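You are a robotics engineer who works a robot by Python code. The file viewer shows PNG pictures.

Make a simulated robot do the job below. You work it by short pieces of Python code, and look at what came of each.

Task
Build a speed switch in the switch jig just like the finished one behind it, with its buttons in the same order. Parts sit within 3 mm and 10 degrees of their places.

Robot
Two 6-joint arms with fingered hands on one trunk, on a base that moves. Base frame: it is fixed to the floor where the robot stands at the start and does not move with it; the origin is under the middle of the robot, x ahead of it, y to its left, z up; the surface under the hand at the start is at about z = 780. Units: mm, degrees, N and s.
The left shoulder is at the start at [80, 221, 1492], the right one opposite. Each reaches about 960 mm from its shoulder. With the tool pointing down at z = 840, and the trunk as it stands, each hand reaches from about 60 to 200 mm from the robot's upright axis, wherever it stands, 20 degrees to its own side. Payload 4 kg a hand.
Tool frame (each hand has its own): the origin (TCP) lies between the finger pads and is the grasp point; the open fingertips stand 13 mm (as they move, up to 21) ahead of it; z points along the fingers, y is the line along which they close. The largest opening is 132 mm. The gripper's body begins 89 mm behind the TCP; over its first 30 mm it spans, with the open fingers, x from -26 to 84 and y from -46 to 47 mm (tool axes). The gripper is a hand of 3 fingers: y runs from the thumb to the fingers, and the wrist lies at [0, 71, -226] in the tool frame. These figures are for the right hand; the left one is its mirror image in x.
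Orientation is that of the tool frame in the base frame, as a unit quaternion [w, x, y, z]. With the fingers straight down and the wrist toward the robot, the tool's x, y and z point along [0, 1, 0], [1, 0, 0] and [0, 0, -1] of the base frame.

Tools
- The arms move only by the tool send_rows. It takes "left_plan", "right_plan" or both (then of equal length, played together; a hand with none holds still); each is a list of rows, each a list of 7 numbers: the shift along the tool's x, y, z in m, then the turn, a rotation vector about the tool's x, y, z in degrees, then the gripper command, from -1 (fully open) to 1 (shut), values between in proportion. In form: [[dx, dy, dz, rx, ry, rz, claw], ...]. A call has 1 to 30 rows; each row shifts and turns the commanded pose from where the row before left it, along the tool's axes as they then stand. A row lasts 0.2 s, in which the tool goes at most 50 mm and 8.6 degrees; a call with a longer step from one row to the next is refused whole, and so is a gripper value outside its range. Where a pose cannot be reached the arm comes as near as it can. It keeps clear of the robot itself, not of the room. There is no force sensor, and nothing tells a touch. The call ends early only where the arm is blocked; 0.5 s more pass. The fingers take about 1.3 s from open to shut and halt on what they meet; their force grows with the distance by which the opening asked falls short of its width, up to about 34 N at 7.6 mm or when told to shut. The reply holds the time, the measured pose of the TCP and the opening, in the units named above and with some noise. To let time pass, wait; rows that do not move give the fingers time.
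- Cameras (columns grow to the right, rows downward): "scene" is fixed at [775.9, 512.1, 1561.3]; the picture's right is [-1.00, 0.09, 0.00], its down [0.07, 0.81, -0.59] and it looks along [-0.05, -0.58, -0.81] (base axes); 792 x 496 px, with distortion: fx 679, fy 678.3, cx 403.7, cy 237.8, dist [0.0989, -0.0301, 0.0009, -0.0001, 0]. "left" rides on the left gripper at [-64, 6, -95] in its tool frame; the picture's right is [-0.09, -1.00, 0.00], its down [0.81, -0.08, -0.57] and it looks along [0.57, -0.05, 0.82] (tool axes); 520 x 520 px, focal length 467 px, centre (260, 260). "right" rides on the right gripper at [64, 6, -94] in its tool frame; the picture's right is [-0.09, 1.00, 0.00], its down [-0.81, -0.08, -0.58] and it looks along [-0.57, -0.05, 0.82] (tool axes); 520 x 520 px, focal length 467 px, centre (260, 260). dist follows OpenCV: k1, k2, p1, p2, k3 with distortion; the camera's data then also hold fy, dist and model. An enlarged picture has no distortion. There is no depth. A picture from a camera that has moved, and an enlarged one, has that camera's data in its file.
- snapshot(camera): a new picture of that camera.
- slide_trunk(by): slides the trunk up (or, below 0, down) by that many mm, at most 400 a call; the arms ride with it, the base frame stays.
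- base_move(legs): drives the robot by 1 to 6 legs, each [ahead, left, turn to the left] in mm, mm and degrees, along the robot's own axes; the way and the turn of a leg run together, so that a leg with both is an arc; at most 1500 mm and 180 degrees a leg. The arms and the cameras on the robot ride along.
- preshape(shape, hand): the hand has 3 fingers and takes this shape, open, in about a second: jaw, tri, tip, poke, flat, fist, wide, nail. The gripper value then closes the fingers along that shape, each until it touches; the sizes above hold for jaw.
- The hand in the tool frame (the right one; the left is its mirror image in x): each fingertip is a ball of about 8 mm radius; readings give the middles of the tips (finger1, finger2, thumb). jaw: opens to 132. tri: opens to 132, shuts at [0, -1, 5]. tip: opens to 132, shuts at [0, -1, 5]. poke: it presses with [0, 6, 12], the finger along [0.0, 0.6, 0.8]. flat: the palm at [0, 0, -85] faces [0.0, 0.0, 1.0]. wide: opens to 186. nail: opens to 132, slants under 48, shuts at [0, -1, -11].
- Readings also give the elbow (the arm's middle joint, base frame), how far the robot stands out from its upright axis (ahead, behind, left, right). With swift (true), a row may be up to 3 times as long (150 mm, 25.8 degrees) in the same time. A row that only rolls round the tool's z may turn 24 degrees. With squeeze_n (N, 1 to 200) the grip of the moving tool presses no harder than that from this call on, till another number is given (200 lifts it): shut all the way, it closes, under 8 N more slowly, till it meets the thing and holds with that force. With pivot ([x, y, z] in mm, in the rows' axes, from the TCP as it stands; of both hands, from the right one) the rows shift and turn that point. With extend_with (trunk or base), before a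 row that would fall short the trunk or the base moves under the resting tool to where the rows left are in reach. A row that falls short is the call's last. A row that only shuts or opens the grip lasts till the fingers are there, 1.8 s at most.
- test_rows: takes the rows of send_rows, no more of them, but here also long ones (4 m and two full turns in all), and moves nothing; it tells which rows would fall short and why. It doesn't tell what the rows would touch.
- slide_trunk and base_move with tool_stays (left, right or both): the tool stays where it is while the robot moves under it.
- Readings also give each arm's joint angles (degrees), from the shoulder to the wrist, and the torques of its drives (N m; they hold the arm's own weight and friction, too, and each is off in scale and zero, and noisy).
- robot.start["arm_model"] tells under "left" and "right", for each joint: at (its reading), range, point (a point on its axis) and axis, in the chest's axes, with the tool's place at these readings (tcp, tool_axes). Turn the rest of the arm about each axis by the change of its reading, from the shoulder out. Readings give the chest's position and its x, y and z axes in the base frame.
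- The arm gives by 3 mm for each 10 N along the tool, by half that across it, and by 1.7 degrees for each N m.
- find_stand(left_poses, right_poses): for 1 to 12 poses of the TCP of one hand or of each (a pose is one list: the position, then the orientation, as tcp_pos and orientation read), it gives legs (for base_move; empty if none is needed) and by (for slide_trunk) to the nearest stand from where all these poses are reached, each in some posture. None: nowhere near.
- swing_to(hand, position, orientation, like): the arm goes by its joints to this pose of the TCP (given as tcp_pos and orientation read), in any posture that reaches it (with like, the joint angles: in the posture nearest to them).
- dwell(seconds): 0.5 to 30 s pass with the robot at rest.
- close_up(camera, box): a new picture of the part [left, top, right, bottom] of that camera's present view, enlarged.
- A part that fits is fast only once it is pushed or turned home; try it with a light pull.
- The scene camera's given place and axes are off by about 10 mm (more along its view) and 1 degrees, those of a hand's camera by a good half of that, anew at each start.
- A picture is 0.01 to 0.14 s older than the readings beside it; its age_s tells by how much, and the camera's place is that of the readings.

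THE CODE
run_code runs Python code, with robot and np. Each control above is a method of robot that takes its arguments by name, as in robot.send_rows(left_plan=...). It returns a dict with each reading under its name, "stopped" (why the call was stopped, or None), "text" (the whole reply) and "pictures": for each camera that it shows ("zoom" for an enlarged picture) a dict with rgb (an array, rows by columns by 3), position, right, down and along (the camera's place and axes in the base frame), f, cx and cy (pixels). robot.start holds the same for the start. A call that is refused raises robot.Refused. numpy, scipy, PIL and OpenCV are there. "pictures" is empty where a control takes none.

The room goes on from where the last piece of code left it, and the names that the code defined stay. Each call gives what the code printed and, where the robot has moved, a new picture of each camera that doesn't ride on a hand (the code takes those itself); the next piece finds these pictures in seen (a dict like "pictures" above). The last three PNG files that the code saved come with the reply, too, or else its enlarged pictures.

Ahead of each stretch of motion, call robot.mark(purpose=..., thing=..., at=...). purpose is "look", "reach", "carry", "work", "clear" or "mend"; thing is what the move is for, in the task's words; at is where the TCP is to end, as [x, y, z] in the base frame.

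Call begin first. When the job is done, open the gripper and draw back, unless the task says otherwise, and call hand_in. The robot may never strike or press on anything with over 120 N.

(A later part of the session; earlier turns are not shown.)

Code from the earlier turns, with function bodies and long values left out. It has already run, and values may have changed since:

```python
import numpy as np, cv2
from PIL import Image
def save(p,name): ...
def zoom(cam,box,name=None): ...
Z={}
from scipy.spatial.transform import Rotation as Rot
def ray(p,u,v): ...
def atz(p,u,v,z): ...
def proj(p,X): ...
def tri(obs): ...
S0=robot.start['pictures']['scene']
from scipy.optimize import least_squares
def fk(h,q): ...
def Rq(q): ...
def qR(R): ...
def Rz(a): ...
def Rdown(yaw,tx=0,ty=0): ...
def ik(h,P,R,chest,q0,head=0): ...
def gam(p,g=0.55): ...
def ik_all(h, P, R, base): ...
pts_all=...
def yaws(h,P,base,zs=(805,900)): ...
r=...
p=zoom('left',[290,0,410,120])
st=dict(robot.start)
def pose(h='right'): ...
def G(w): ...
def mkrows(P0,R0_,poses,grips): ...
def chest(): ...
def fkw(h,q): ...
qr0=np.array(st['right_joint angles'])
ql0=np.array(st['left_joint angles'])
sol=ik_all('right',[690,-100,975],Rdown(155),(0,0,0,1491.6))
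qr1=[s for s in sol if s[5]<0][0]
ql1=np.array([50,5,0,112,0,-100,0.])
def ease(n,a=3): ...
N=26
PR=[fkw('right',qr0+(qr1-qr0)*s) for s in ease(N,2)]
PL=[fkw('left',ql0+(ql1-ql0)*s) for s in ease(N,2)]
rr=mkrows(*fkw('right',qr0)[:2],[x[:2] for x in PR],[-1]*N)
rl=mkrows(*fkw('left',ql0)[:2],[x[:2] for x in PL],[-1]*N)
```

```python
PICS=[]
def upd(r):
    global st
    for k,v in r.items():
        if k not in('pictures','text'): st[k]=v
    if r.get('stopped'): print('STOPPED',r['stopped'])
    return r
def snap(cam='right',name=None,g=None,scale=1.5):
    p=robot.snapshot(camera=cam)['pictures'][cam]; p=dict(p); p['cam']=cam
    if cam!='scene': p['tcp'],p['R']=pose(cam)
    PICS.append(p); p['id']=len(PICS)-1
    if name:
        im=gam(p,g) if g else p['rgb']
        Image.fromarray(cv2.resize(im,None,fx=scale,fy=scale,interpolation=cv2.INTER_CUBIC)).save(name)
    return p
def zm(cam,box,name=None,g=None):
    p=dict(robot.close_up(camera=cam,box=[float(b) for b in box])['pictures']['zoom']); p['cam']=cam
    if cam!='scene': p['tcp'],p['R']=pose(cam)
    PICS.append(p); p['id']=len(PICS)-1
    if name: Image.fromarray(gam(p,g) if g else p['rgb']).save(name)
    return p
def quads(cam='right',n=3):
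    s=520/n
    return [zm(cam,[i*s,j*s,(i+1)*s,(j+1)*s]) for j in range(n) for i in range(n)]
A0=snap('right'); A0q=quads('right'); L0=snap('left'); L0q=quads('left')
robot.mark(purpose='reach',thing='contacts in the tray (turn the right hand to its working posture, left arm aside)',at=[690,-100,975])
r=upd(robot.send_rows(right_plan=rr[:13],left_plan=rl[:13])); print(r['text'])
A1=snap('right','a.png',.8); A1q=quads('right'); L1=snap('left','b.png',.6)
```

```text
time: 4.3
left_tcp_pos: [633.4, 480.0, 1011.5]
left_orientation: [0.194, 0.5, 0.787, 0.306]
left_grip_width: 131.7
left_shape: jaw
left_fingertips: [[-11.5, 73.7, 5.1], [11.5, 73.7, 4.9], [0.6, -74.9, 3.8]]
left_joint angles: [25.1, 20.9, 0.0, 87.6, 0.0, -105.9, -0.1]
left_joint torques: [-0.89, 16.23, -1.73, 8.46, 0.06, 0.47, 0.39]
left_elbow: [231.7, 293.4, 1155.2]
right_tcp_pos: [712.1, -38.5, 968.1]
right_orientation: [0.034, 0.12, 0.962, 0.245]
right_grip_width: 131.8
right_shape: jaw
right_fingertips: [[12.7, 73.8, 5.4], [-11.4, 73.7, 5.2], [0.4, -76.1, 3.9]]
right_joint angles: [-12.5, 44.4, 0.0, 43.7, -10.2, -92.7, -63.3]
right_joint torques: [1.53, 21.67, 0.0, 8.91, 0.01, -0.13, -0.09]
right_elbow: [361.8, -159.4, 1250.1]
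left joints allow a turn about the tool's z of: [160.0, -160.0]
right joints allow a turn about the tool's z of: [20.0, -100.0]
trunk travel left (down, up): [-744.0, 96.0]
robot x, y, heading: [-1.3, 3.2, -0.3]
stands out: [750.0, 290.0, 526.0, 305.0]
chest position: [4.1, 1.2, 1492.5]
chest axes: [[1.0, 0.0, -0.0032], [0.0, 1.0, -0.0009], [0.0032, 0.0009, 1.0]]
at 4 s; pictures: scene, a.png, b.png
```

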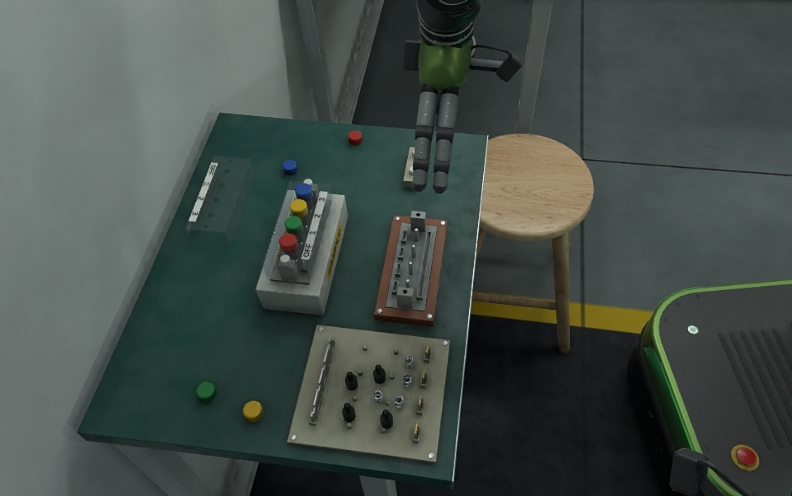

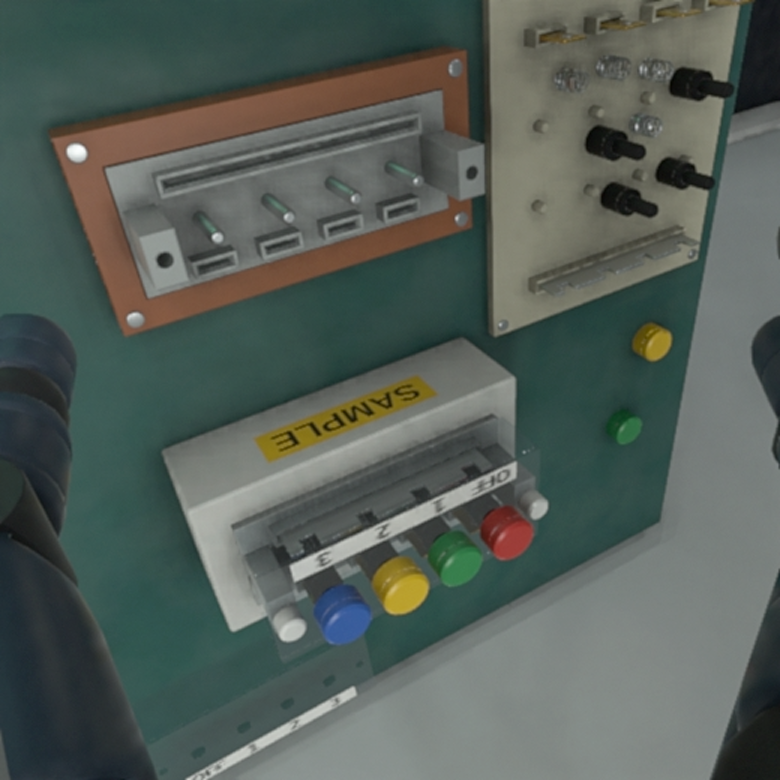

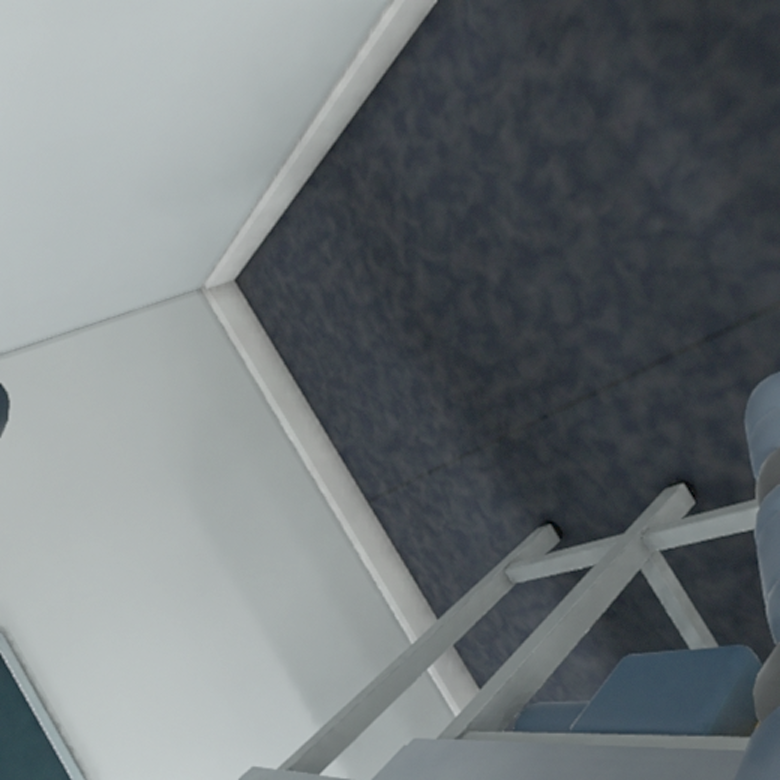

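```python
print('bench legs',atz(L1,690/1.5,490/1.5,0),atz(L1,555/1.5,528/1.5,0),'top',atz(L1,410/1.5,742/1.5,800),atz(L1,410/1.5,742/1.5,900))
p=zm('right',[140,250,380,490],'a.png',.75)
p=zm('right',[330,120,490,280],'b.png',.8)
S1=snap('scene')
SJ=zm('scene',[360,205,460,330],'c.png',.8)
```

```text
bench legs [ 418.42 1198.97    0.  ] [ 499.49 1524.37    0.  ] top [ 502.68 1004.8   800.  ] [538.85 791.79 900.  ]
at 4 s; pictures: a.png, b.png, c.png
```

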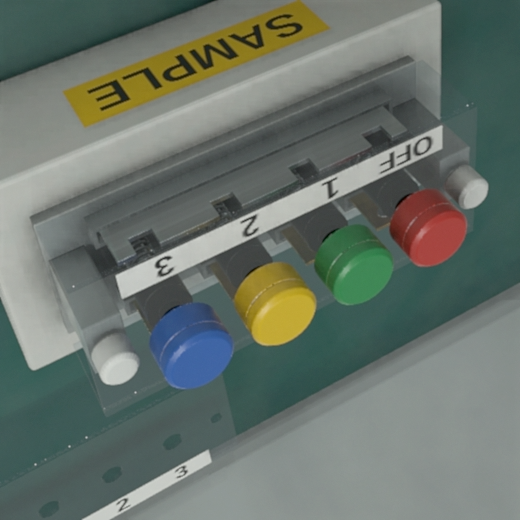

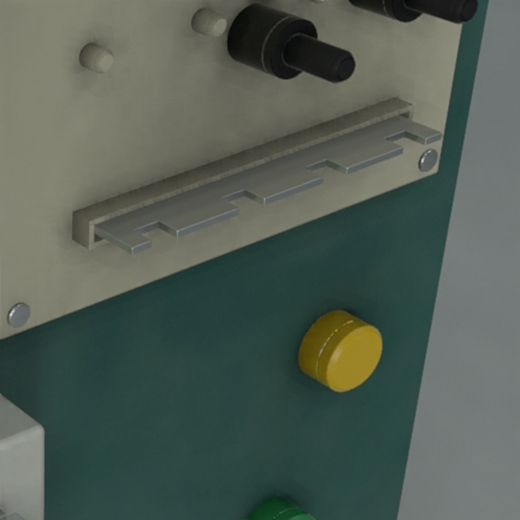

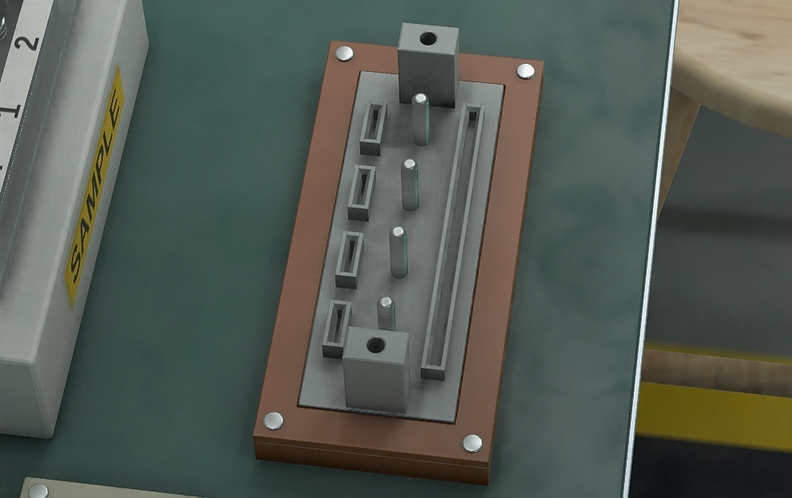

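```python
r=upd(robot.send_rows(right_plan=rr[13:],left_plan=rl[13:])); print(r['text'])
A2=snap('right','a.png',.8); A2q=quads('right'); L2=snap('left','b.png',.6)
```

```text
time: 7.5
left_tcp_pos: [431.9, 638.9, 1060.5]
left_orientation: [0.161, 0.304, 0.827, 0.444]
left_grip_width: 131.7
left_shape: jaw
left_fingertips: [[-11.5, 73.7, 5.1], [11.5, 73.7, 4.9], [0.6, -74.9, 3.8]]
left_joint angles: [50.0, 5.4, 0.0, 111.7, -0.1, -100.5, -0.1]
left_joint torques: [-0.58, 11.49, -1.82, 7.96, -0.01, 0.49, 0.26]
left_elbow: [129.3, 277.7, 1123.6]
right_tcp_pos: [687.3, -101.7, 973.5]
right_orientation: [-0.001, -0.536, 0.844, -0.001]
right_grip_width: 131.8
right_shape: jaw
right_fingertips: [[12.7, 73.8, 5.4], [-11.4, 73.7, 5.2], [0.4, -76.1, 3.9]]
right_joint angles: [-15.4, 29.5, 0.0, 69.4, -26.7, -68.7, -136.4]
right_joint torques: [1.11, 18.38, -0.18, 9.66, -0.5, 0.52, -0.08]
right_elbow: [289.9, -166.1, 1184.1]
left joints allow a turn about the tool's z of: [170.0, -170.0]
right joints allow a turn about the tool's z of: [80.0, -30.0]
trunk travel left (down, up): [-744.0, 96.0]
robot x, y, heading: [-1.3, 3.2, -0.3]
stands out: [770.0, 290.0, 694.0, 307.0]
chest position: [4.3, 1.0, 1492.4]
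chest axes: [[1.0, 0.0, -0.0025], [0.0, 1.0, -0.0011], [0.0025, 0.0011, 1.0]]
at 7 s; pictures: scene, a.png, b.png
```

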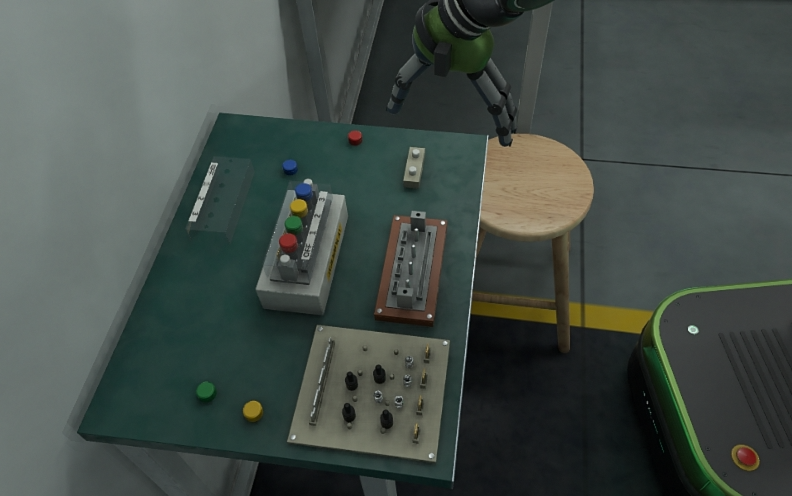

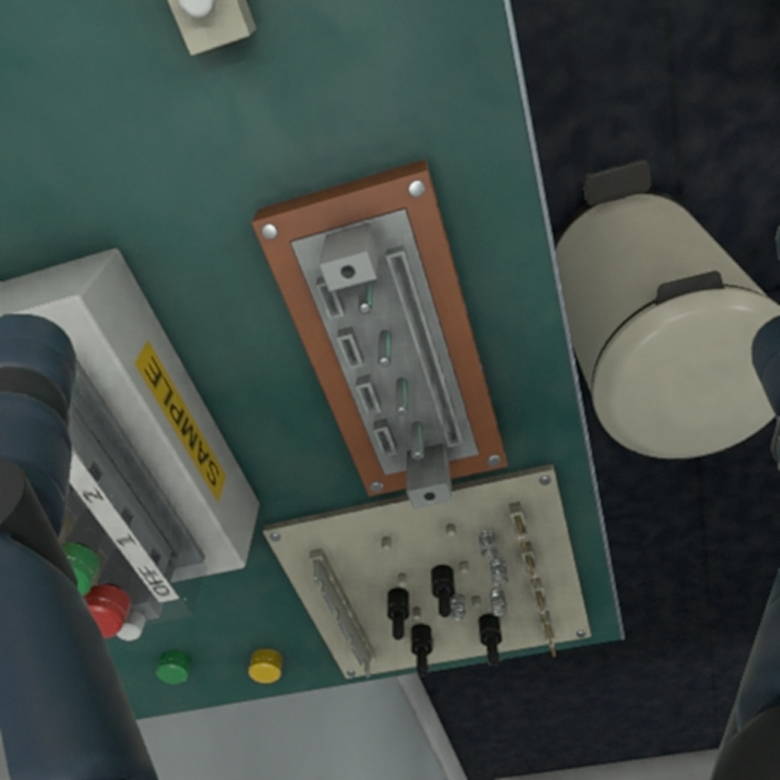

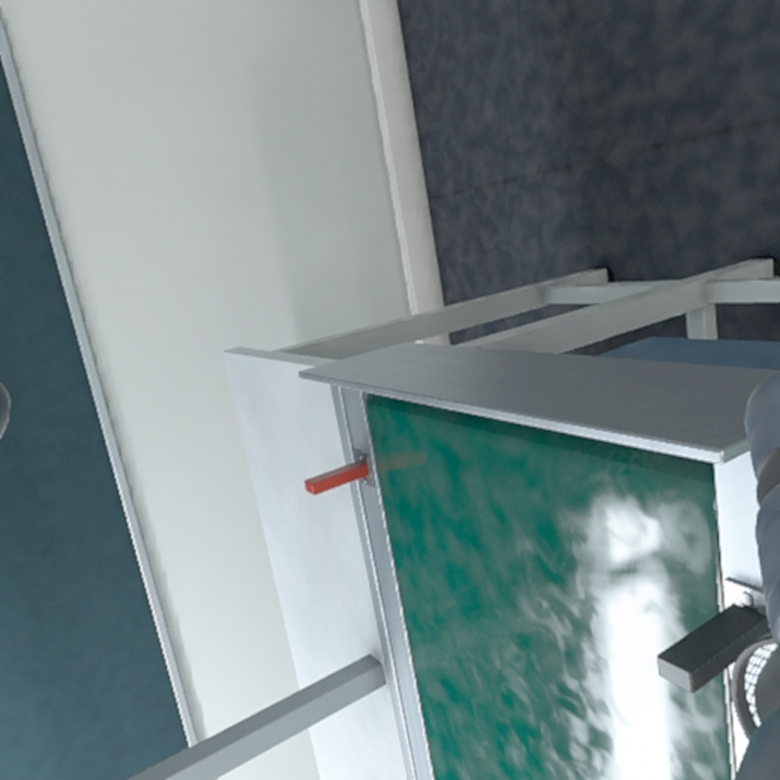

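```python
print('conveyor corner',tri([(L1,410/1.5,742/1.5),(L2,400/1.5,343/1.5)]),'rail',tri([(L1,250/1.5,768/1.5),(L2,226/1.5,349/1.5)]))
print('near top corner',atz(L2,722/1.5,458/1.5,850),atz(L2,300/1.5,373/1.5,850))
print('pedal',[atz(A2,u/1.5,v/1.5,25) for u,v in[(585,175),(648,160)]],'bin foot',[atz(A2,u/1.5,v/1.5,0) for u,v in[(558,245),(640,194),(690,212)]])
for z in (300,350,400,450):
    pts=np.array([atz(A2,u/1.5,v/1.5,z)[:2] for u,v in [(593,385),(620,330),(690,292),(750,292),(620,442),(680,458),(740,442)]])
    A=np.c_[2*pts,np.ones(len(pts))]; s=np.linalg.lstsq(A,(pts**2).sum(1),rcond=None)[0]
    print('bin',z,s[:2],np.sqrt(s[2]+s[0]**2+s[1]**2))
# nominal mount
def mount(p):
    R=p['R']; return R.T@(p['position']-p['tcp']), R.T@np.stack([p['right'],p['down'],p['along']],1)
for p in (A0,A1,A2): 
    t,M=mount(p); print(t,np.round(M,4).tolist())
```

```text
conveyor corner (array([ 464.64, 1230.03,  694.61]), [0.36, 0.36]) rail (array([ 546.76, 1643.25,  754.19]), [7.6, 7.6])
near top corner [355.54 742.41 850.  ] [ 459.51 1170.78  850.  ]
pedal [array([572.44, 281.4 ,  25.  ]), array([484.07, 307.78,  25.  ])] bin foot [array([650.64, 377.13,   0.  ]), array([507.87, 363.37,   0.  ]), array([449.53, 431.52,   0.  ])]
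bin 300 [568.26 497.49] 135.52199299476973
bin 350 [573.83 454.87] 126.68513899146089
bin 400 [579.39 412.26] 117.84828498815182
bin 450 [584.96 369.65] 109.01143098484168
[ 64.27   6.07 -93.8 ] [[-0.0929, -0.8149, -0.572], [0.9957, -0.0752, -0.0546], [0.0015, -0.5746, 0.8185]]
[ 64.73   6.49 -93.21] [[-0.0927, -0.8153, -0.5718], [0.9958, -0.0765, -0.0523], [-0.001, -0.574, 0.8188]]
[ 63.73   7.36 -93.13] [[-0.0941, -0.8148, -0.5721], [0.9955, -0.0781, -0.0528], [-0.0017, -0.5745, 0.8185]]
at 7 s; pictures: none, as the robot has not moved
```

```python
np.set_printoptions(precision=2,suppress=True,linewidth=170)
S0=dict(S0); S0['cam']='scene'
for k in Z: Z[k]=dict(Z[k]); Z[k]['cam']='scene'
CAL={'right':np.zeros(6),'scene':np.zeros(6),'left':np.zeros(6)}
def cor(p,cal=None):
    c=(cal or CAL)[p['cam']]
    M=np.stack([p['right'],p['down'],p['along']],1)
    U,_,Vt=np.linalg.svd(M); M=U@Vt
    M2=M@Rot.from_rotvec(np.radians(c[3:])).as_matrix()
    q={k:p[k] for k in('f','cx','cy','fy','dist','rgb') if k in p}
    q['position']=p['position']+M@c[:3]; q['right'],q['down'],q['along']=M2.T
    return q
OBS=[]
def add(p,s,**kw):
    for n,(u,v) in kw.items(): OBS.append((n,p,(u+.5)/s-.5 if s!=1 else u,(v+.5)/s-.5 if s!=1 else v))
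add(A0,1.6,Jfr=(671,10),pin1=(580,246),pin2=(558,319),red=(738,400),Tnr=(318,392))
add(A1,1.5,Jnr=(77,153),Jfr=(135,319),Jnl=(455,68),Jfl=(461,219),Hr=(165,260),Hl=(471,172),Kfr=(502,325),Kfl=(692,254),yellow=(656,345),green=(627,429))
add(A2,1.5,Jnr=(417,188),Jfr=(269,231),Jnl=(494,461),Jfl=(376,486),Hr=(348,271),Hl=(430,495),Knr=(545,480),Kfr=(275,537),Knl=(580,633),Kfl=(350,674),pin1=(197,2),yellow=(265,672),green=(173,673))
add(SJ,1,Jfr=(344,53),Jnr=(525,71),Jfl=(273,420),Jnl=(472,443),Hr=(428,38),Hl=(376,345),Kfr=(38,490))
add(Z['pins'],1,pin2=(363,126),pin1=(338,258))
add(S1,1,red=(355,135),Tnr=(488,136),Knr=(445,343),Knl=(432,455),Kfl=(294,437),green=(205,389),yellow=(252,408))
def ba(OBS,verbose=True,fixcal=False):
    names=sorted({o[0] for o in OBS}); names=[n for n in names if sum(o[0]==n for o in OBS)>1]
    ob=[o for o in OBS if o[0] in names]
    X0=np.array([tri([(cor(o[1]),o[2],o[3]) for o in ob if o[0]==n])[0] for n in names])
    def f(x):
        cal={'right':x[:6],'scene':x[6:12],'left':np.zeros(6)}; X=x[12:].reshape(-1,3); res=[]; cache={}
        for n,p,u,v in ob:
            q=cache.get(id(p)) or cache.setdefault(id(p),cor(p,cal)); P=X[names.index(n)]
            d=np.linalg.norm(P-q['position'])
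            res+=list((proj(q,P)[0]-[u,v])*d/q['f']/(0.15+0.7*d/q['f']))
        return np.r_[res,x[:3]/4,x[3:6]/.5,x[6:9]/10,x[9:12]/1.]
    s=least_squares(f,np.r_[CAL['right'],CAL['scene'],X0.ravel()],loss='soft_l1')
    CAL['right']=s.x[:6]; CAL['scene']=s.x[6:12]; PT=dict(zip(names,s.x[12:].reshape(-1,3)))
    cov=np.linalg.inv(s.jac.T@s.jac)
    if verbose:
        print(CAL,'sd',np.sqrt(np.diag(cov))[:12]); 
        for n in names: print(n,PT[n],np.round([np.hypot(*s.fun[2*i:2*i+2]) for i,o in enumerate(ob) if o[0]==n],1))
    return PT
PT=ba(OBS)
F=cor(Z['floor'])
for z in (200,250,300):
    print(z,[atz(F,u,v,z)[:2] for u,v in [(520,113),(760,92),(478,215),(570,470)]], atz(cor(A0),25,40,z)[:2])
print('foot',atz(F,319,226,0),atz(cor(A0),131,55,0),'bottom edge',atz(F,436,262,30),atz(F,500,470,30),atz(cor(A0),58,15,30))
print('pedal',[atz(cor(A2),u/1.5,v/1.5,25) for u,v in[(585,175),(648,160)]])
```

```text
{'right': array([ -4.89,   8.24, -14.77,   0.16,  -0.25,  -0.24]), 'scene': array([-9.38, -1.45, -3.37,  0.4 , -1.29,  1.31]), 'left': array([0., 0., 0., 0., 0., 0.])} sd [ 0.91  1.7   0.74  0.18  0.15  0.14  6.62  6.59 10.22  0.37  0.41  0.28]
Hl [763.1   56.24 828.4 ] [0.1 0.1 0.1]
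Hr [733.24 -65.92 828.1 ] [0.3 0.3 0.3]
Jfl [798.46  61.74 797.43] [0.3 0.2 0.1]
Jfr [761.8  -87.34 796.68] [0.3 0.2 0.6 0.3]
Jnl [734.73  77.72 797.41] [0.4 0.4 0.5]
Jnr [698.08 -71.54 796.5 ] [0.3 0.5 0.1]
Kfl [911.07 212.98 789.03] [0.2 0.8 1.9]
Kfr [876.83  73.58 787.91] [0.1 0.2 0.1]
Knl [752.73 251.62 788.62] [0.2 0.2]
Knr [718.6  113.13 787.77] [0.2 0.3]
Tnr [ 600.66 -254.88  773.63] [0.2 0.4]
green [1015.48  143.84  793.46] [0.1 0.5 0.6]
pin1 [ 730.44 -170.97  806.06] [0.7 0.2 0.2]
pin2 [ 721.86 -205.13  806.23] [0.5 0.2]
red [ 812.81 -263.83  795.01] [0.2 0.4]
yellow [958.15 174.77 793.87] [0.2 0.4 0.3]
200 [array([ 132.74, -266.92]), array([-166.85, -262.69]), array([ 225.7 , -137.21]), array([221.52, 157.52])] [ 235.13 -160.65]
250 [array([ 156.65, -238.39]), array([-131.97, -234.31]), array([ 246.2 , -113.43]), array([242.17, 170.51])] [ 259.47 -154.22]
300 [array([ 180.56, -209.85]), array([ -97.09, -205.93]), array([266.7 , -89.64]), array([262.83, 183.5 ])] [ 283.81 -147.8 ]
foot [ 356.99 -239.99    0.  ] [ 360.96 -237.25    0.  ] bottom edge [ 229.23 -158.88   30.  ] [231.05 104.91  30.  ] [ 238.47 -142.79   30.  ]
pedal [array([578.26, 277.51,  25.  ]), array([488.75, 303.96,  25.  ])]
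at 7 s; pictures: none, as the robot has not moved
```

```python
A2j=zm('right',[180,130,330,280]); Image.fromarray(cv2.resize(gam(A2j,.8),None,fx=1.8,fy=1.8,interpolation=cv2.INTER_CUBIC)).save('a.png')
def crop(p,X,half,scale,g=.8):
    q=cor(p); u,v=proj(q,X)[0]; d=np.linalg.norm(X-q['position']); h=half*q['f']/d
    M=np.array([[scale/(2*h),0,-(u-h)*scale/(2*h)],[0,scale/(2*h),-(v-h)*scale/(2*h)]])
    im=cv2.warpAffine(gam(p,g),M,(scale,scale),flags=cv2.INTER_CUBIC)
    c=dict(p); s=scale/(2*h); c['f']=p['f']*s
    if 'fy' in p: c['fy']=p['fy']*s
    c['cx']=p['cx']*s+M[0,2]; c['cy']=p['cy']*s+M[1,2]; c['rgb']=im
    return c
Image.fromarray(np.hstack([gam(A1q[0],.8),gam(A1q[1],.8)])).save('b.png')
SJ2=zm('scene',[380,262,440,318],'c.png',.8)
```

```text
at 7 s; pictures: a.png, b.png, c.png
```

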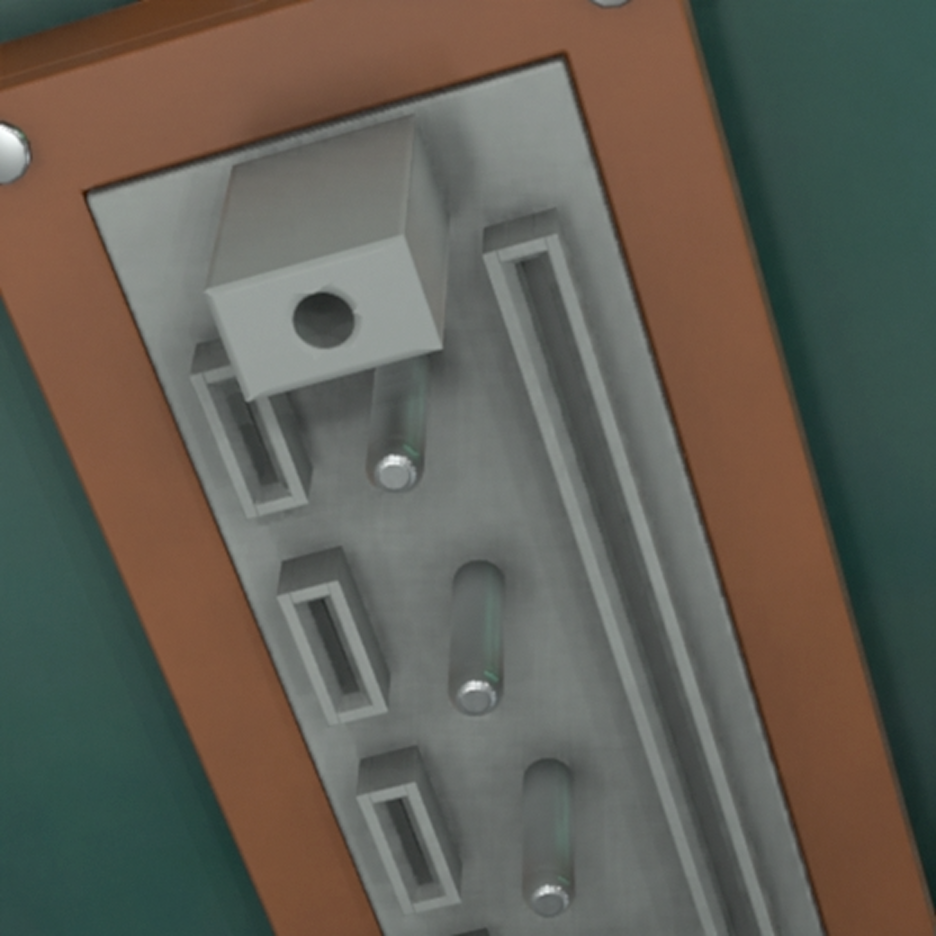

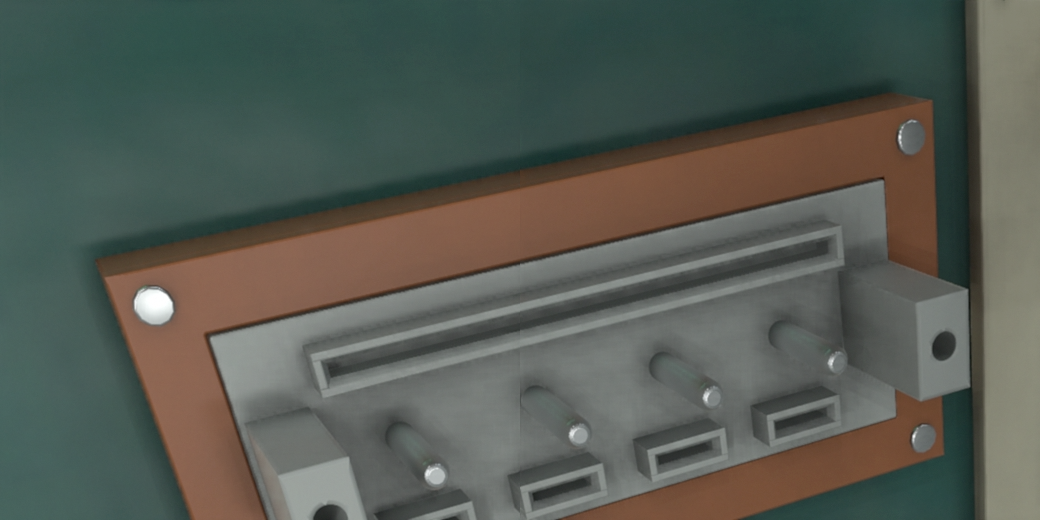

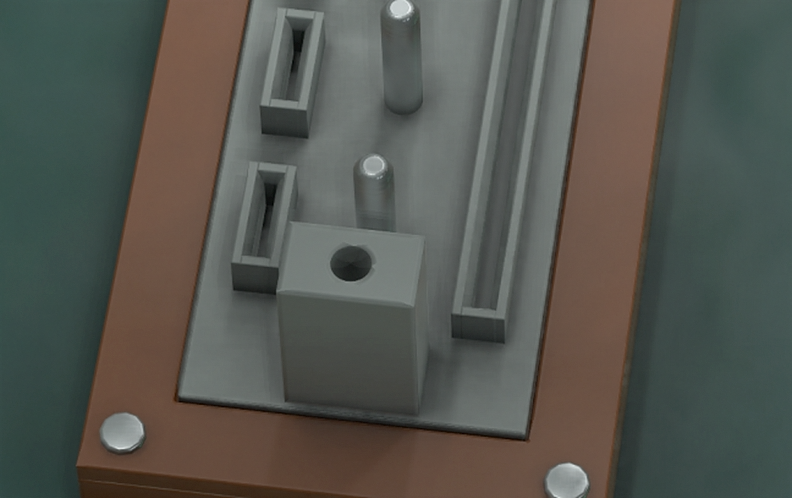

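```python
def frame(PT):
    o=(PT['Hl']+PT['Hr'])/2; d=PT['Hl']-PT['Hr']; a=np.degrees(np.arctan2(d[1],d[0]))-90
    return np.array([o[0],o[1],0]),a
JO,JA=frame(PT); print(JO,JA)
def toJ(X): return Rz(-JA)@(np.array(X)-JO)
def frJ(u,v,z): return JO+Rz(JA)@np.array([u,v,z],float)
a2=cor(A2j); q0=cor(A1q[0]); q1=cor(A1q[1]); sj=cor(SJ); sj2=cor(SJ2); k=1.8
def T(name,*obs):
    X,e=tri(obs); print(name,toJ(X),e); return X
T('post0',(a2,395/k,472/k),(q0,435,475),(sj,420,98))
T('post1',(a2,476/k,697/k),(q1,578-520,434),(sj,409,163))
T('post2',(a2,549/k,898/k),(q1,712-520,396),(sj,398,231),(sj2,400,7))
T('post3',(q1,837-520,363),(sj,386,301),(sj2,374,164))
T('plate nr',(a2,565/k,57/k),(q0,209,336),(sj,503,85))
T('slot1 top -u,-v',(a2,342/k,581/k),(q0,518,486))
T('slot1 top -u,+v',(a2,386/k,711/k),(q1,603-520,461))
T('slot2 top -u,-v',(a2,418/k,782/k),(q1,648-520,450),(sj2,324,12))
T('slot2 top +u,+v',(a2,404/k,914/k),(q1,728-520,461),(sj2,261,105))
T('slot2 bot -u,-v',(a2,416/k,747/k),(q1,635-520,435))
T('bar top -u,-v',(a2,557/k,235/k),(q0,313,361),(sj,484,105))
T('bar top +u,-v',(a2,483/k,255/k),(q0,324,398),(sj,463,104))
T('bar top -u,+v',(q1,842-520,233),(sj2,506,318))
T('blockR top -u,-v',(a2,405/k,236/k),(q0,281,472),(sj,459,27))
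T('blockR top -u,+v',(a2,443/k,348/k),(q0,350,455),(sj,456,57))
T('blockL top -u,-v',(q1,918-520,301),(sj2,426,236))
T('blockL top +u,+v',(q1,970-520,387),(sj2,278,291))
T('blockL top -u,+v',(q1,967-520,289),(sj2,414,302))
for n in PT: print(n,toJ(PT[n]))
```

```text
[748.17  -4.84   0.  ] -13.735957240081433
post0 [  0.06 -41.78 821.48] [0.07, 0.14, 0.11]
post1 [  0.02 -13.86 821.8 ] [0.13, 0.15, 0.06]
post2 [ -0.03  14.06 821.85] [0.06, 0.04, 0.13, 0.06]
post3 [  0.06  42.01 822.2 ] [0.29, 0.16, 0.13]
plate nr [-25.9  -69.5  796.55] [0.31, 0.11, 0.2]
slot1 top -u,-v [ 12.54 -23.54 807.31] [0.05, 0.05]
slot1 top -u,+v [ 13.91  -4.17 804.14] [0.05, 0.05]
slot2 top -u,-v [ 13.33   5.34 805.61] [0.24, 0.35, 0.13]
slot2 top +u,+v [ 20.59  23.   805.54] [0.11, 0.54, 0.43]
slot2 bot -u,-v [ 14.05   6.84 795.46] [0.12, 0.12]
bar top -u,-v [-20.4  -54.38 804.29] [0.5, 0.83, 0.37]
bar top +u,-v [-12.92 -54.28 803.7 ] [0.03, 0.39, 0.4]
bar top -u,+v [-20.06  54.97 804.97] [0.92, 0.92]
blockR top -u,-v [-10.15 -68.43 828.55] [0.34, 0.38, 0.15]
blockR top -u,+v [-10.08 -56.28 827.7 ] [0.34, 0.33, 0.66]
blockL top -u,-v [ -9.92  57.44 828.89] [0.02, 0.02]
blockL top +u,+v [ 10.06  69.16 829.11] [0.37, 0.37]
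blockL top -u,+v [ -9.76  68.79 829.25] [0.01, 0.01]
Hl [ -0.    62.88 828.4 ]
Hr [  0.   -62.88 828.1 ]
Jfl [ 33.04  76.61 797.43]
Jfr [ 32.83 -76.91 796.68]
Jnl [-32.66  77.01 797.41]
Jnr [-32.82 -76.69 796.5 ]
Kfl [106.52 250.27 789.03]
Kfr [106.36 106.73 787.91]
Knl [-56.47 250.2  788.62]
Knr [-56.74 107.58 787.77]
Tnr [ -83.92 -277.92  773.63]
green [224.36 207.9  793.46]
pin1 [  22.22 -165.58  806.06]
pin2 [  22.   -200.81  806.23]
red [ 124.29 -236.23  795.01]
yellow [161.33 224.33 793.87]
at 7 s; pictures: none, as the robot has not moved
```

```python
robot.mark(purpose='reach',thing='latch bar in the tray (drive up to the table)',at=[935,121,973])
r=upd(robot.base_move(legs=[[248,8,15]])); print(r['text'])
B0=snap('right','a.png',.8); B0q=quads('right'); S2=snap('scene')
```

```text
time: 10.4
left_tcp_pos: [488.6, 768.6, 1060.8]
left_orientation: [0.1, 0.191, 0.86, 0.462]
left_grip_width: 131.7
left_shape: jaw
left_fingertips: [[-11.5, 73.7, 5.1], [11.5, 73.7, 4.9], [0.6, -74.9, 3.8]]
left_joint angles: [50.0, 5.3, 0.0, 111.8, -0.2, -100.5, -0.1]
left_joint torques: [-1.56, 12.85, -0.91, 8.18, 0.01, 0.54, 0.27]
left_elbow: [290.5, 340.0, 1122.7]
right_tcp_pos: [929.3, 122.1, 971.9]
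right_orientation: [-0.001, -0.642, 0.767, -0.001]
right_grip_width: 131.8
right_shape: jaw
right_fingertips: [[12.7, 73.8, 5.4], [-11.4, 73.7, 5.2], [0.4, -76.1, 3.9]]
right_joint angles: [-15.4, 29.5, 0.0, 69.4, -26.7, -68.7, -136.3]
right_joint torques: [1.17, 19.22, -0.03, 9.05, -0.45, 0.62, -0.01]
right_elbow: [562.3, -43.6, 1182.5]
trunk travel left (down, up): [-745.0, 95.0]
robot x, y, heading: [243.4, 41.2, 15.5]
stands out: [769.0, 290.0, 694.0, 308.0]
chest position: [242.6, 42.0, 1491.9]
chest axes: [[0.9651, 0.2618, -0.0018], [-0.2618, 0.9651, -0.0009], [0.0015, 0.0013, 1.0]]
at 10 s; pictures: scene, a.png
```

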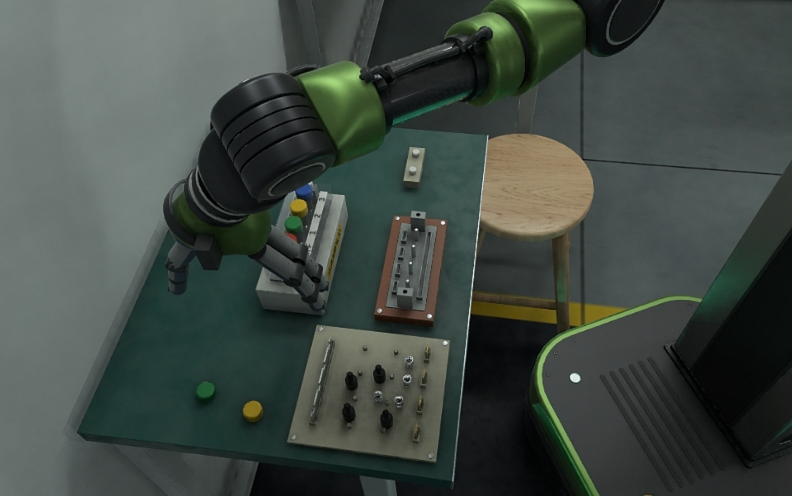

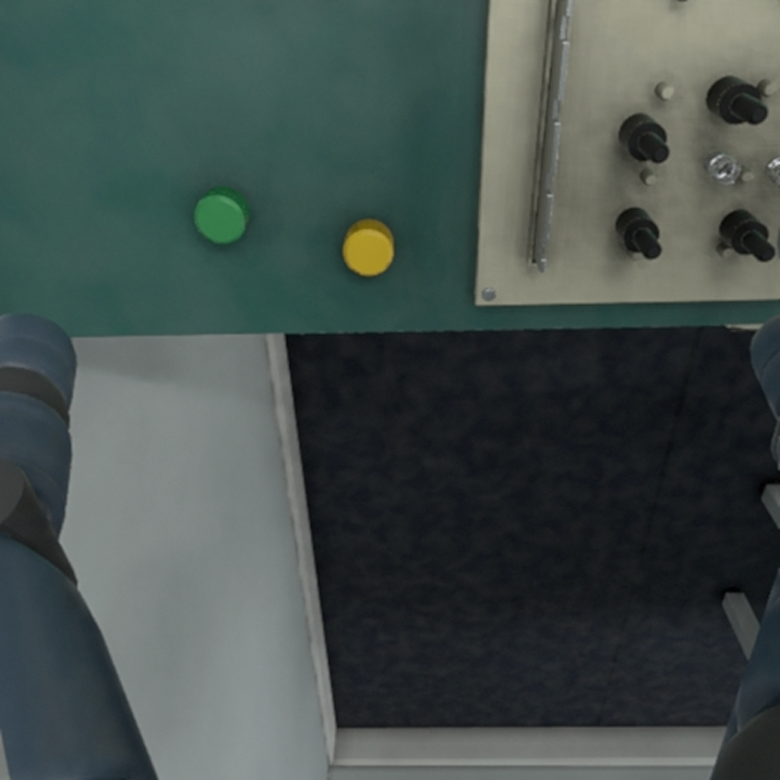

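```python
b0=cor(B0)
for n in ('green','yellow','Kfl'): print(n,(proj(b0,PT[n])[0]+.5)*1.5-.5)
print(mount(B0)[0])
Bb=zm('right',[290,0,490,210]); Image.fromarray(cv2.resize(gam(Bb,.8),None,fx=1.7,fy=1.7,interpolation=cv2.INTER_CUBIC)).save('a.png')
Sb=zm('scene',[285,320,365,445],'b.png',.8)
Sc=zm('scene',[385,335,460,460],'c.png',.8)
```

```text
green [225.27 212.23]
yellow [373.25 244.99]
Kfl [493.21 290.26]
[ 63.59   5.82 -95.12]
at 10 s; pictures: a.png, b.png, c.png
```

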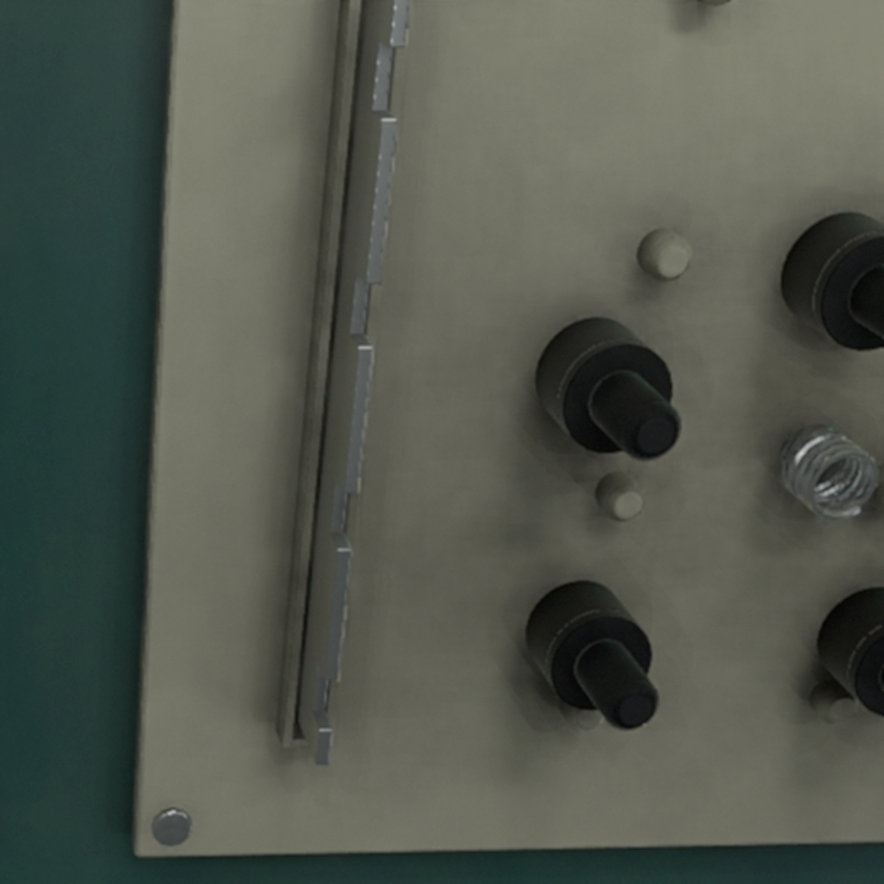

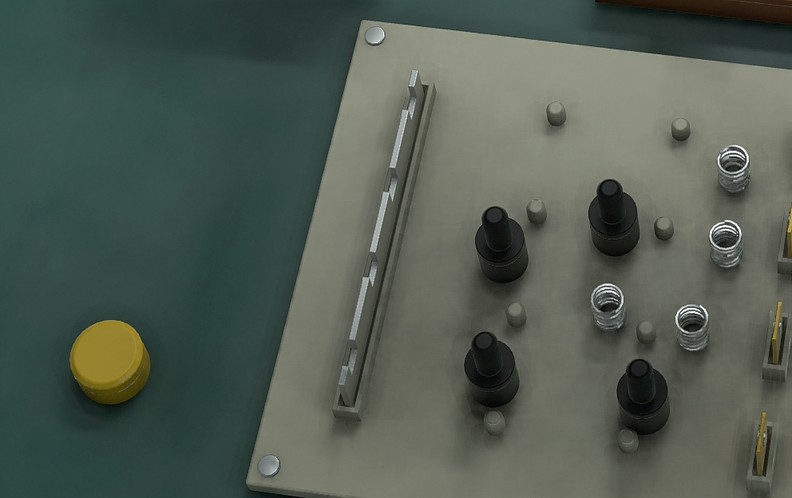

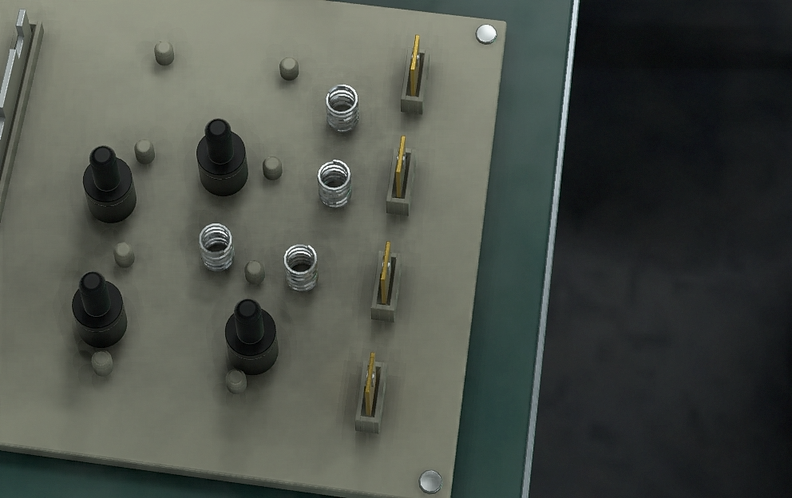

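```python
PRE={tuple(np.round(p['position'],1)) for p in (A0,A1,A2)}
CAL['pre']=np.zeros(3); STOP={}
def skey(p): return tuple(np.round(p['position'],1))
def cor(p,cal=None,stop=None):
    cal=cal or CAL; stop=STOP if stop is None else stop
    c=cal[p['cam']]
    M=np.stack([p['right'],p['down'],p['along']],1); U,_,Vt=np.linalg.svd(M); M=U@Vt
    pos=p['position']+M@c[:3]; M=M@Rot.from_rotvec(np.radians(c[3:])).as_matrix()
    if p['cam']=='right':
        k=skey(p)
        if k in PRE:
            d=cal['pre']; C=np.array([800,50,0.]); pos=C+Rz(d[2])@(pos-C)+[d[0],d[1],0]; M=Rz(d[2])@M
        if k in stop:
            s=stop[k]; pos=pos+s[:3]; M=Rot.from_rotvec(np.radians(s[3:])).as_matrix()@M
    q={k:p[k] for k in('f','cx','cy','fy','dist','rgb') if k in p}
    q['position']=pos; q['right'],q['down'],q['along']=M.T
    return q
from scipy.sparse import lil_matrix
SIG=[0.4,0.08]; EXTRA=[]
def ba(verbose=True):
    global PT
    names=sorted({o[0] for o in OBS}); names=[n for n in names if len({skey(o[1]) for o in OBS if o[0]==n})>1]
    ob=[o for o in OBS if o[0] in names]; ni={n:i for i,n in enumerate(names)}
    keys=sorted({skey(o[1]) for o in ob if o[1]['cam']=='right'}); ns=len(keys)
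    X0=np.array([tri([(cor(o[1]),o[2],o[3]) for o in ob if o[0]==n])[0] for n in names])
    groups={}
    for i,o in enumerate(ob): groups.setdefault(id(o[1]),[]).append(i)
    def un(x): return {'right':x[:6],'scene':x[6:12],'pre':x[12:15],'left':np.zeros(6)},dict(zip(keys,x[15:15+6*ns].reshape(-1,6))),x[15+6*ns:].reshape(-1,3)
    def f(x):
        cal,stop,X=un(x); res=np.zeros((len(ob),2))
        for g in groups.values():
            q=cor(ob[g[0]][1],cal,stop); P=X[[ni[ob[i][0]] for i in g]]; d=np.linalg.norm(P-q['position'],axis=1)[:,None]/q['f']
            res[g]=(proj(q,P)-np.array([ob[i][2:4] for i in g]))*d/(0.08+0.8*d)
        s=x[15:15+6*ns].reshape(-1,6)
        ex=[e(cal,stop,dict(zip(names,X))) for e in EXTRA]
        return np.concatenate([res.ravel(),x[:2]/6,x[2:3]/10,x[3:6]/.6,x[6:9]/12,x[9:12]/1.,x[12:14]/3,x[14:15]/.3,(s[:,:3]/SIG[0]).ravel(),(s[:,3:]/SIG[1]).ravel()]+ex)
    x0=np.r_[CAL['right'],CAL['scene'],CAL['pre'],np.array([STOP.get(k,np.zeros(6)) for k in keys]).ravel(),X0.ravel()]
    s=least_squares(f,x0,loss='soft_l1',max_nfev=25)
    cal,stop,X=un(s.x); CAL.update(cal); STOP.update(stop); PT=dict(zip(names,X))
    sd=np.sqrt(np.diag(np.linalg.inv(s.jac.T@s.jac)))
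    print('right',CAL['right'],'sd',sd[:6],'\nscene',CAL['scene'],'pre',CAL['pre'],'sd',sd[12:15])
    global JO,JA; JO,JA=frame(PT); print('jig',JO,JA)
    if verbose:
        for k in keys: print('stop',np.array(k),STOP[k])
        for n in names: print(n,toJ(PT[n]),np.round([np.hypot(*s.fun[2*i:2*i+2]) for i,o in enumerate(ob) if o[0]==n],1))
add(A2j,1.8,p0=(395,472),p1=(476,697),p2=(549,898),Hr=(324,320))
add(A1q[0],1,p0=(435,475),Jnr=(153,304))
add(A1q[1],1,p1=(58,434),p2=(192,396),p3=(317,363),Hl=(423,345),Jnl=(390,136),Jfl=(402,438))
add(SJ,1,p0=(420,98),p1=(409,163),p2=(398,231),p3=(386,301))
add(SJ2,1,p2=(400,7),p3=(374,164),Hl=(351,263),Jfl=(123,433),Jnl=(567,482))
add(Bb,1.7,Kfl=(172,826),pegA=(670,261),pegB=(624,505),PA=(655,437),PB=(632,711),b3=(344,548),b2=(366,346),b1=(389,119))
add(Sb,1,Kfr=(375,35),Kfl=(269,466),yellow=(106,353),pegA=(537,206),pegB=(516,309),PA=(494,215),PB=(484,340),PC=(609,188),PD=(640,367),b1=(404,110),b2=(386,192),b3=(365,279))
add(Sc,1,Knr=(486,33),Knl=(430,481),PA=(103,155),PB=(92,280),PC=(218,127),PD=(248,307))
add(B0,1.5,green=(221,220),yellow=(368,252),PC=(758,113),PD=(765,253))
add(A1,1.5,PA=(654,209),PB=(710,183),PC=(641,152),PD=(729,90))
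add(A2,1.5,PA=(398,633),PB=(422,669),PC=(445,611),PD=(493,659))
ba()
for n,(u,v) in dict(c0a=(417,36),c0b=(413,66),c1a=(403,136),c1b=(399,168),c2a=(388,242),c2b=(384,275),c3a=(373,353),c3b=(368,387)).items(): print(n,[toJ(atz(cor(Sc),u,v,z)) for z in (808,812)])
```

```text
right [ -4.87   6.63 -14.81  -0.05  -0.22  -0.3 ] sd [0.94 1.31 1.52 0.16 0.19 0.22] 
scene [-7.61 -1.84 -9.25  0.27 -1.43  1.42] pre [ 0.57  0.61 -0.06] sd [2.36 2.26 0.19]
jig [749.    -3.51   0.  ] -13.793375993505308
stop [ 639.2  -60.1 1052.6] [-0.01 -0.04 -0.1  -0.03  0.01  0.03]
stop [ 653.6 -156.  1066.8] [-0.    0.04  0.02  0.01 -0.   -0.04]
stop [ 680.2  -46.6 1087.9] [ 0.03  0.01 -0.01  0.   -0.    0.  ]
stop [ 912.4   60.8 1067.2] [-0.02 -0.01  0.08  0.01  0.02  0.01]
Hl [ -0.    63.21 827.13] [0.6 0.3 0.3 0.5 0.1]
Hr [ -0.   -63.21 826.79] [0.4 0.7 0.4 0.4]
Jfl [ 33.18  77.2  795.7 ] [0.4 0.  0.7 1.4 1.3]
Jfr [ 33.03 -77.35 795.03] [0.3 0.3 0.5 0.2]
Jnl [-32.88  77.3  795.52] [0.4 0.9 0.4 0.2 0.1]
Jnr [-33.14 -77.01 794.81] [0.4 0.6 0.6 0.5]
Kfl [107.05 252.06 786.56] [0.8 1.9 1.4 0.5 0.5]
Kfr [107.08 107.58 786.17] [0.4 0.4 0.9 1.1]
Knl [-56.46 252.6  787.11] [0.4 1.2 0.4]
Knr [-56.78 108.45 786.11] [0.7 0.2 0.3]
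PA [ 50.26 179.21 817.86] [0.2 0.9 0.3 1.3 1.7]
PB [ 45.92 218.19 818.18] [1.  0.3 0.5 0.6 1.3]
PC [ 17.82 165.68 817.23] [0.9 0.2 1.7 1.2 0.5]
PD [ -0.08 219.99 817.48] [0.2 0.2 0.8 1.2 0.2]
Tnr [ -84.08 -281.38  769.29] [0.2 0.4]
b1 [ 87.4  141.99 804.56] [0.5 0.8]
b2 [ 87.17 170.03 804.66] [0.2 0.3]
b3 [ 87.25 198.37 804.35] [0.7 1. ]
green [225.98 209.86 792.22] [0.8 0.5 1.  0.6]
p0 [ -0.   -42.11 819.93] [0.  0.1 0.1]
p1 [ -0.08 -14.06 820.29] [0.4 0.4 0.1]
p2 [ -0.1   14.   820.38] [0.2 0.4 0.4 0.3]
p3 [ -0.04  42.08 820.68] [1.  0.4 0.5]
pegA [ 43.03 162.93 791.4 ] [0.5 0.8]
pegB [ 43.17 197.08 791.94] [0.6 0.9]
pin1 [  22.44 -166.45  804.42] [0.5 0.6 0.3]
pin2 [  22.26 -201.68  804.8 ] [0.4 0.1]
red [ 125.25 -237.38  793.4 ] [0.2 0.3]
yellow [162.74 226.6  791.99] [0.8 0.7 1.1 0.2 0.2]
c0a [array([-36.68, 123.45, 808.  ]), array([-36.95, 125.49, 812.  ])]
c0b [array([-36.72, 133.72, 808.  ]), array([-37.  , 135.71, 812.  ])]
c1a [array([-36.63, 157.15, 808.  ]), array([-36.91, 159.02, 812.  ])]
c1b [array([-36.75, 167.59, 808.  ]), array([-37.03, 169.4 , 812.  ])]
c2a [array([-36.53, 191.23, 808.  ]), array([-36.81, 192.91, 812.  ])]
c2b [array([-36.7 , 201.48, 808.  ]), array([-36.98, 203.11, 812.  ])]
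c3a [array([-36.64, 225.18, 808.  ]), array([-36.92, 226.69, 812.  ])]
c3b [array([-36.55, 235.27, 808.  ]), array([-36.83, 236.72, 812.  ])]
at 10 s; pictures: none, as the robot has not moved
```

```python
from scipy.spatial.transform import Slerp
from scipy.ndimage import gaussian_filter1d
for n,(u,v) in dict(s1end=(374,283),s2end=(353,491),s3end=(334,681),s4a=(324,729),s4end=(323,763),s0end=(398,46)).items(): print(n,toJ(atz(cor(Bb),u/1.7,v/1.7,804.5)))
print('end',toJ(atz(cor(Sb),415,70,804.5)))
GW=132.
def path(P0,R0_,wps,vmax=32,amax=7.5,blend=12,acc=12):
    Ps=[np.array(P0,float)]+[np.array(w[0],float) for w in wps]; Rs=[R0_]+[w[1] for w in wps]
    L=[max(np.linalg.norm(Ps[i+1]-Ps[i]),np.degrees(np.linalg.norm(Rot.from_matrix(Rs[i].T@Rs[i+1]).as_rotvec()))*vmax/amax,1e-3) for i in range(len(wps))]
    S=np.r_[0,np.cumsum(L)]; ds=0.25; s=np.linspace(0,S[-1],int(S[-1]/ds)+2)
    X=np.stack([np.interp(s,S,[p[k] for p in Ps]) for k in range(3)],1)
    if blend and len(wps)>1:
        m=min(int(4*blend/ds),len(X)-1)
        Xe=np.vstack([2*X[0]-X[m:0:-1],X,2*X[-1]-X[-2:-m-2:-1]]); X=gaussian_filter1d(Xe,blend/ds/2,axis=0,mode='nearest')[m:m+len(s)]; X[-1]=Ps[-1]
    n=1
    while True:
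        v=np.array([min(vmax,acc*(i+1),acc*(n-i)*.8) for i in range(n)])
        if v.sum()>=S[-1]: break
        n+=1
    t=np.cumsum(v)/v.sum()*S[-1]; t[-1]=S[-1]
    sl=Slerp(S,Rot.from_matrix(Rs))
    return [(np.array([np.interp(x,s,X[:,k]) for k in range(3)]),sl([min(x,S[-1])]).as_matrix()[0]) for x in t],t/S[-1]
MT,MM=np.array([64,6.4,-93.8]),np.mean([mount(p)[1] for p in (A0,A1,A2,B0)],0)
def campose(p):
    M=np.stack([p['right'],p['down'],p['along']],1); U,_,Vt=np.linalg.svd(M@MM.T); R=U@Vt
    return p['position']-R@MT,R
CMD=None; LOG=[]
def go(wps,w=None,wspan=(0,1),extra=0,squeeze=None,test=False,quiet=False,**kw):
    # wps are commanded poses; CMD is the commanded pose now
    global CMD,GW
    poses,t=path(CMD[0],CMD[1],wps,**kw)
    w=GW if w is None else w
    gs=[G(GW+(w-GW)*np.clip((x-wspan[0])/(wspan[1]-wspan[0]),0,1)) for x in t]
    poses+= [poses[-1]]*extra; gs+=[G(w)]*extra
    rows=mkrows(CMD[0],CMD[1],poses,gs)
    if test: print(len(rows),robot.test_rows(right_plan=rows[:30])['text']); return
    a={} if squeeze is None else {'squeeze_n':squeeze}
    for i in range(0,len(rows),30):
        r=upd(robot.send_rows(right_plan=rows[i:i+30],**a))
        if r.get('stopped'): print(r['text']); CMD=pose(); GW=w; return r
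    CMD=poses[-1]; GW=w
    if not quiet: rep(r)
    return r
def rep(r=None):
    P,R=pose(); e=Rz(-JA)@(P-CMD[0]); er=Rz(-JA)@np.degrees(Rot.from_matrix(R@CMD[1].T).as_rotvec())
    LOG.append((CMD,P,R))
    print('t',st['time'],'tcpJ',toJ(P),'err',e,er,'w',st['right_grip_width'],'tips',st['right_fingertips'],'q',st['right_joint angles'],'chest z',st['chest position'][2])
    if r:
        known=tuple(k for k in r if k not in('text',))
        for l in r['text'].split('\n'):
            if not l.startswith(('time','left','right_','right joints','trunk travel','robot x','stands out','chest')): print('>>',l)
def RJ(dy=0,tx=0,ty=0): return Rdown(JA+180+dy,tx,ty)
CMD=campose(B0); print(CMD[0],pose()[0])
robot.mark(purpose='reach',thing='latch bar',at=[float(x) for x in frJ(87.3,180.5,800)])
r=go([(frJ(87.3,180.5,835),RJ())],w=22,extra=2)
C0=snap('right','a.png',.8); print(mount(C0)[0],toJ(campose(C0)[0]))
```

```text
s1end [ 86.87 161.95 804.5 ]
s2end [ 86.65 190.01 804.5 ]
s3end [ 86.39 218.81 804.5 ]
s4a [ 87.12 226.61 804.5 ]
s4end [ 86.71 232.31 804.5 ]
s0end [ 87.09 133.67 804.5 ]
end [ 87.11 128.01 804.5 ]
[929.84 122.54 973.28] [929.3 122.1 971.9]
t 12.8 tcpJ [ 88.16 178.99 835.4 ] err [ 0.86 -1.51  0.4 ] [ 0.09 -0.07 -0.01] w 20.9 tips [[11.9, 14.2, 3.0], [-12.2, 14.6, 1.9], [-0.3, -12.3, 0.4]] q [-21.1, 28.4, 0.0, 47.8, -37.3, -54.2, -113.4] chest z 1491.8
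[ 64.03   6.25 -93.41] [ 88.29 178.99 835.02]
at 13 s; pictures: scene, a.png
```

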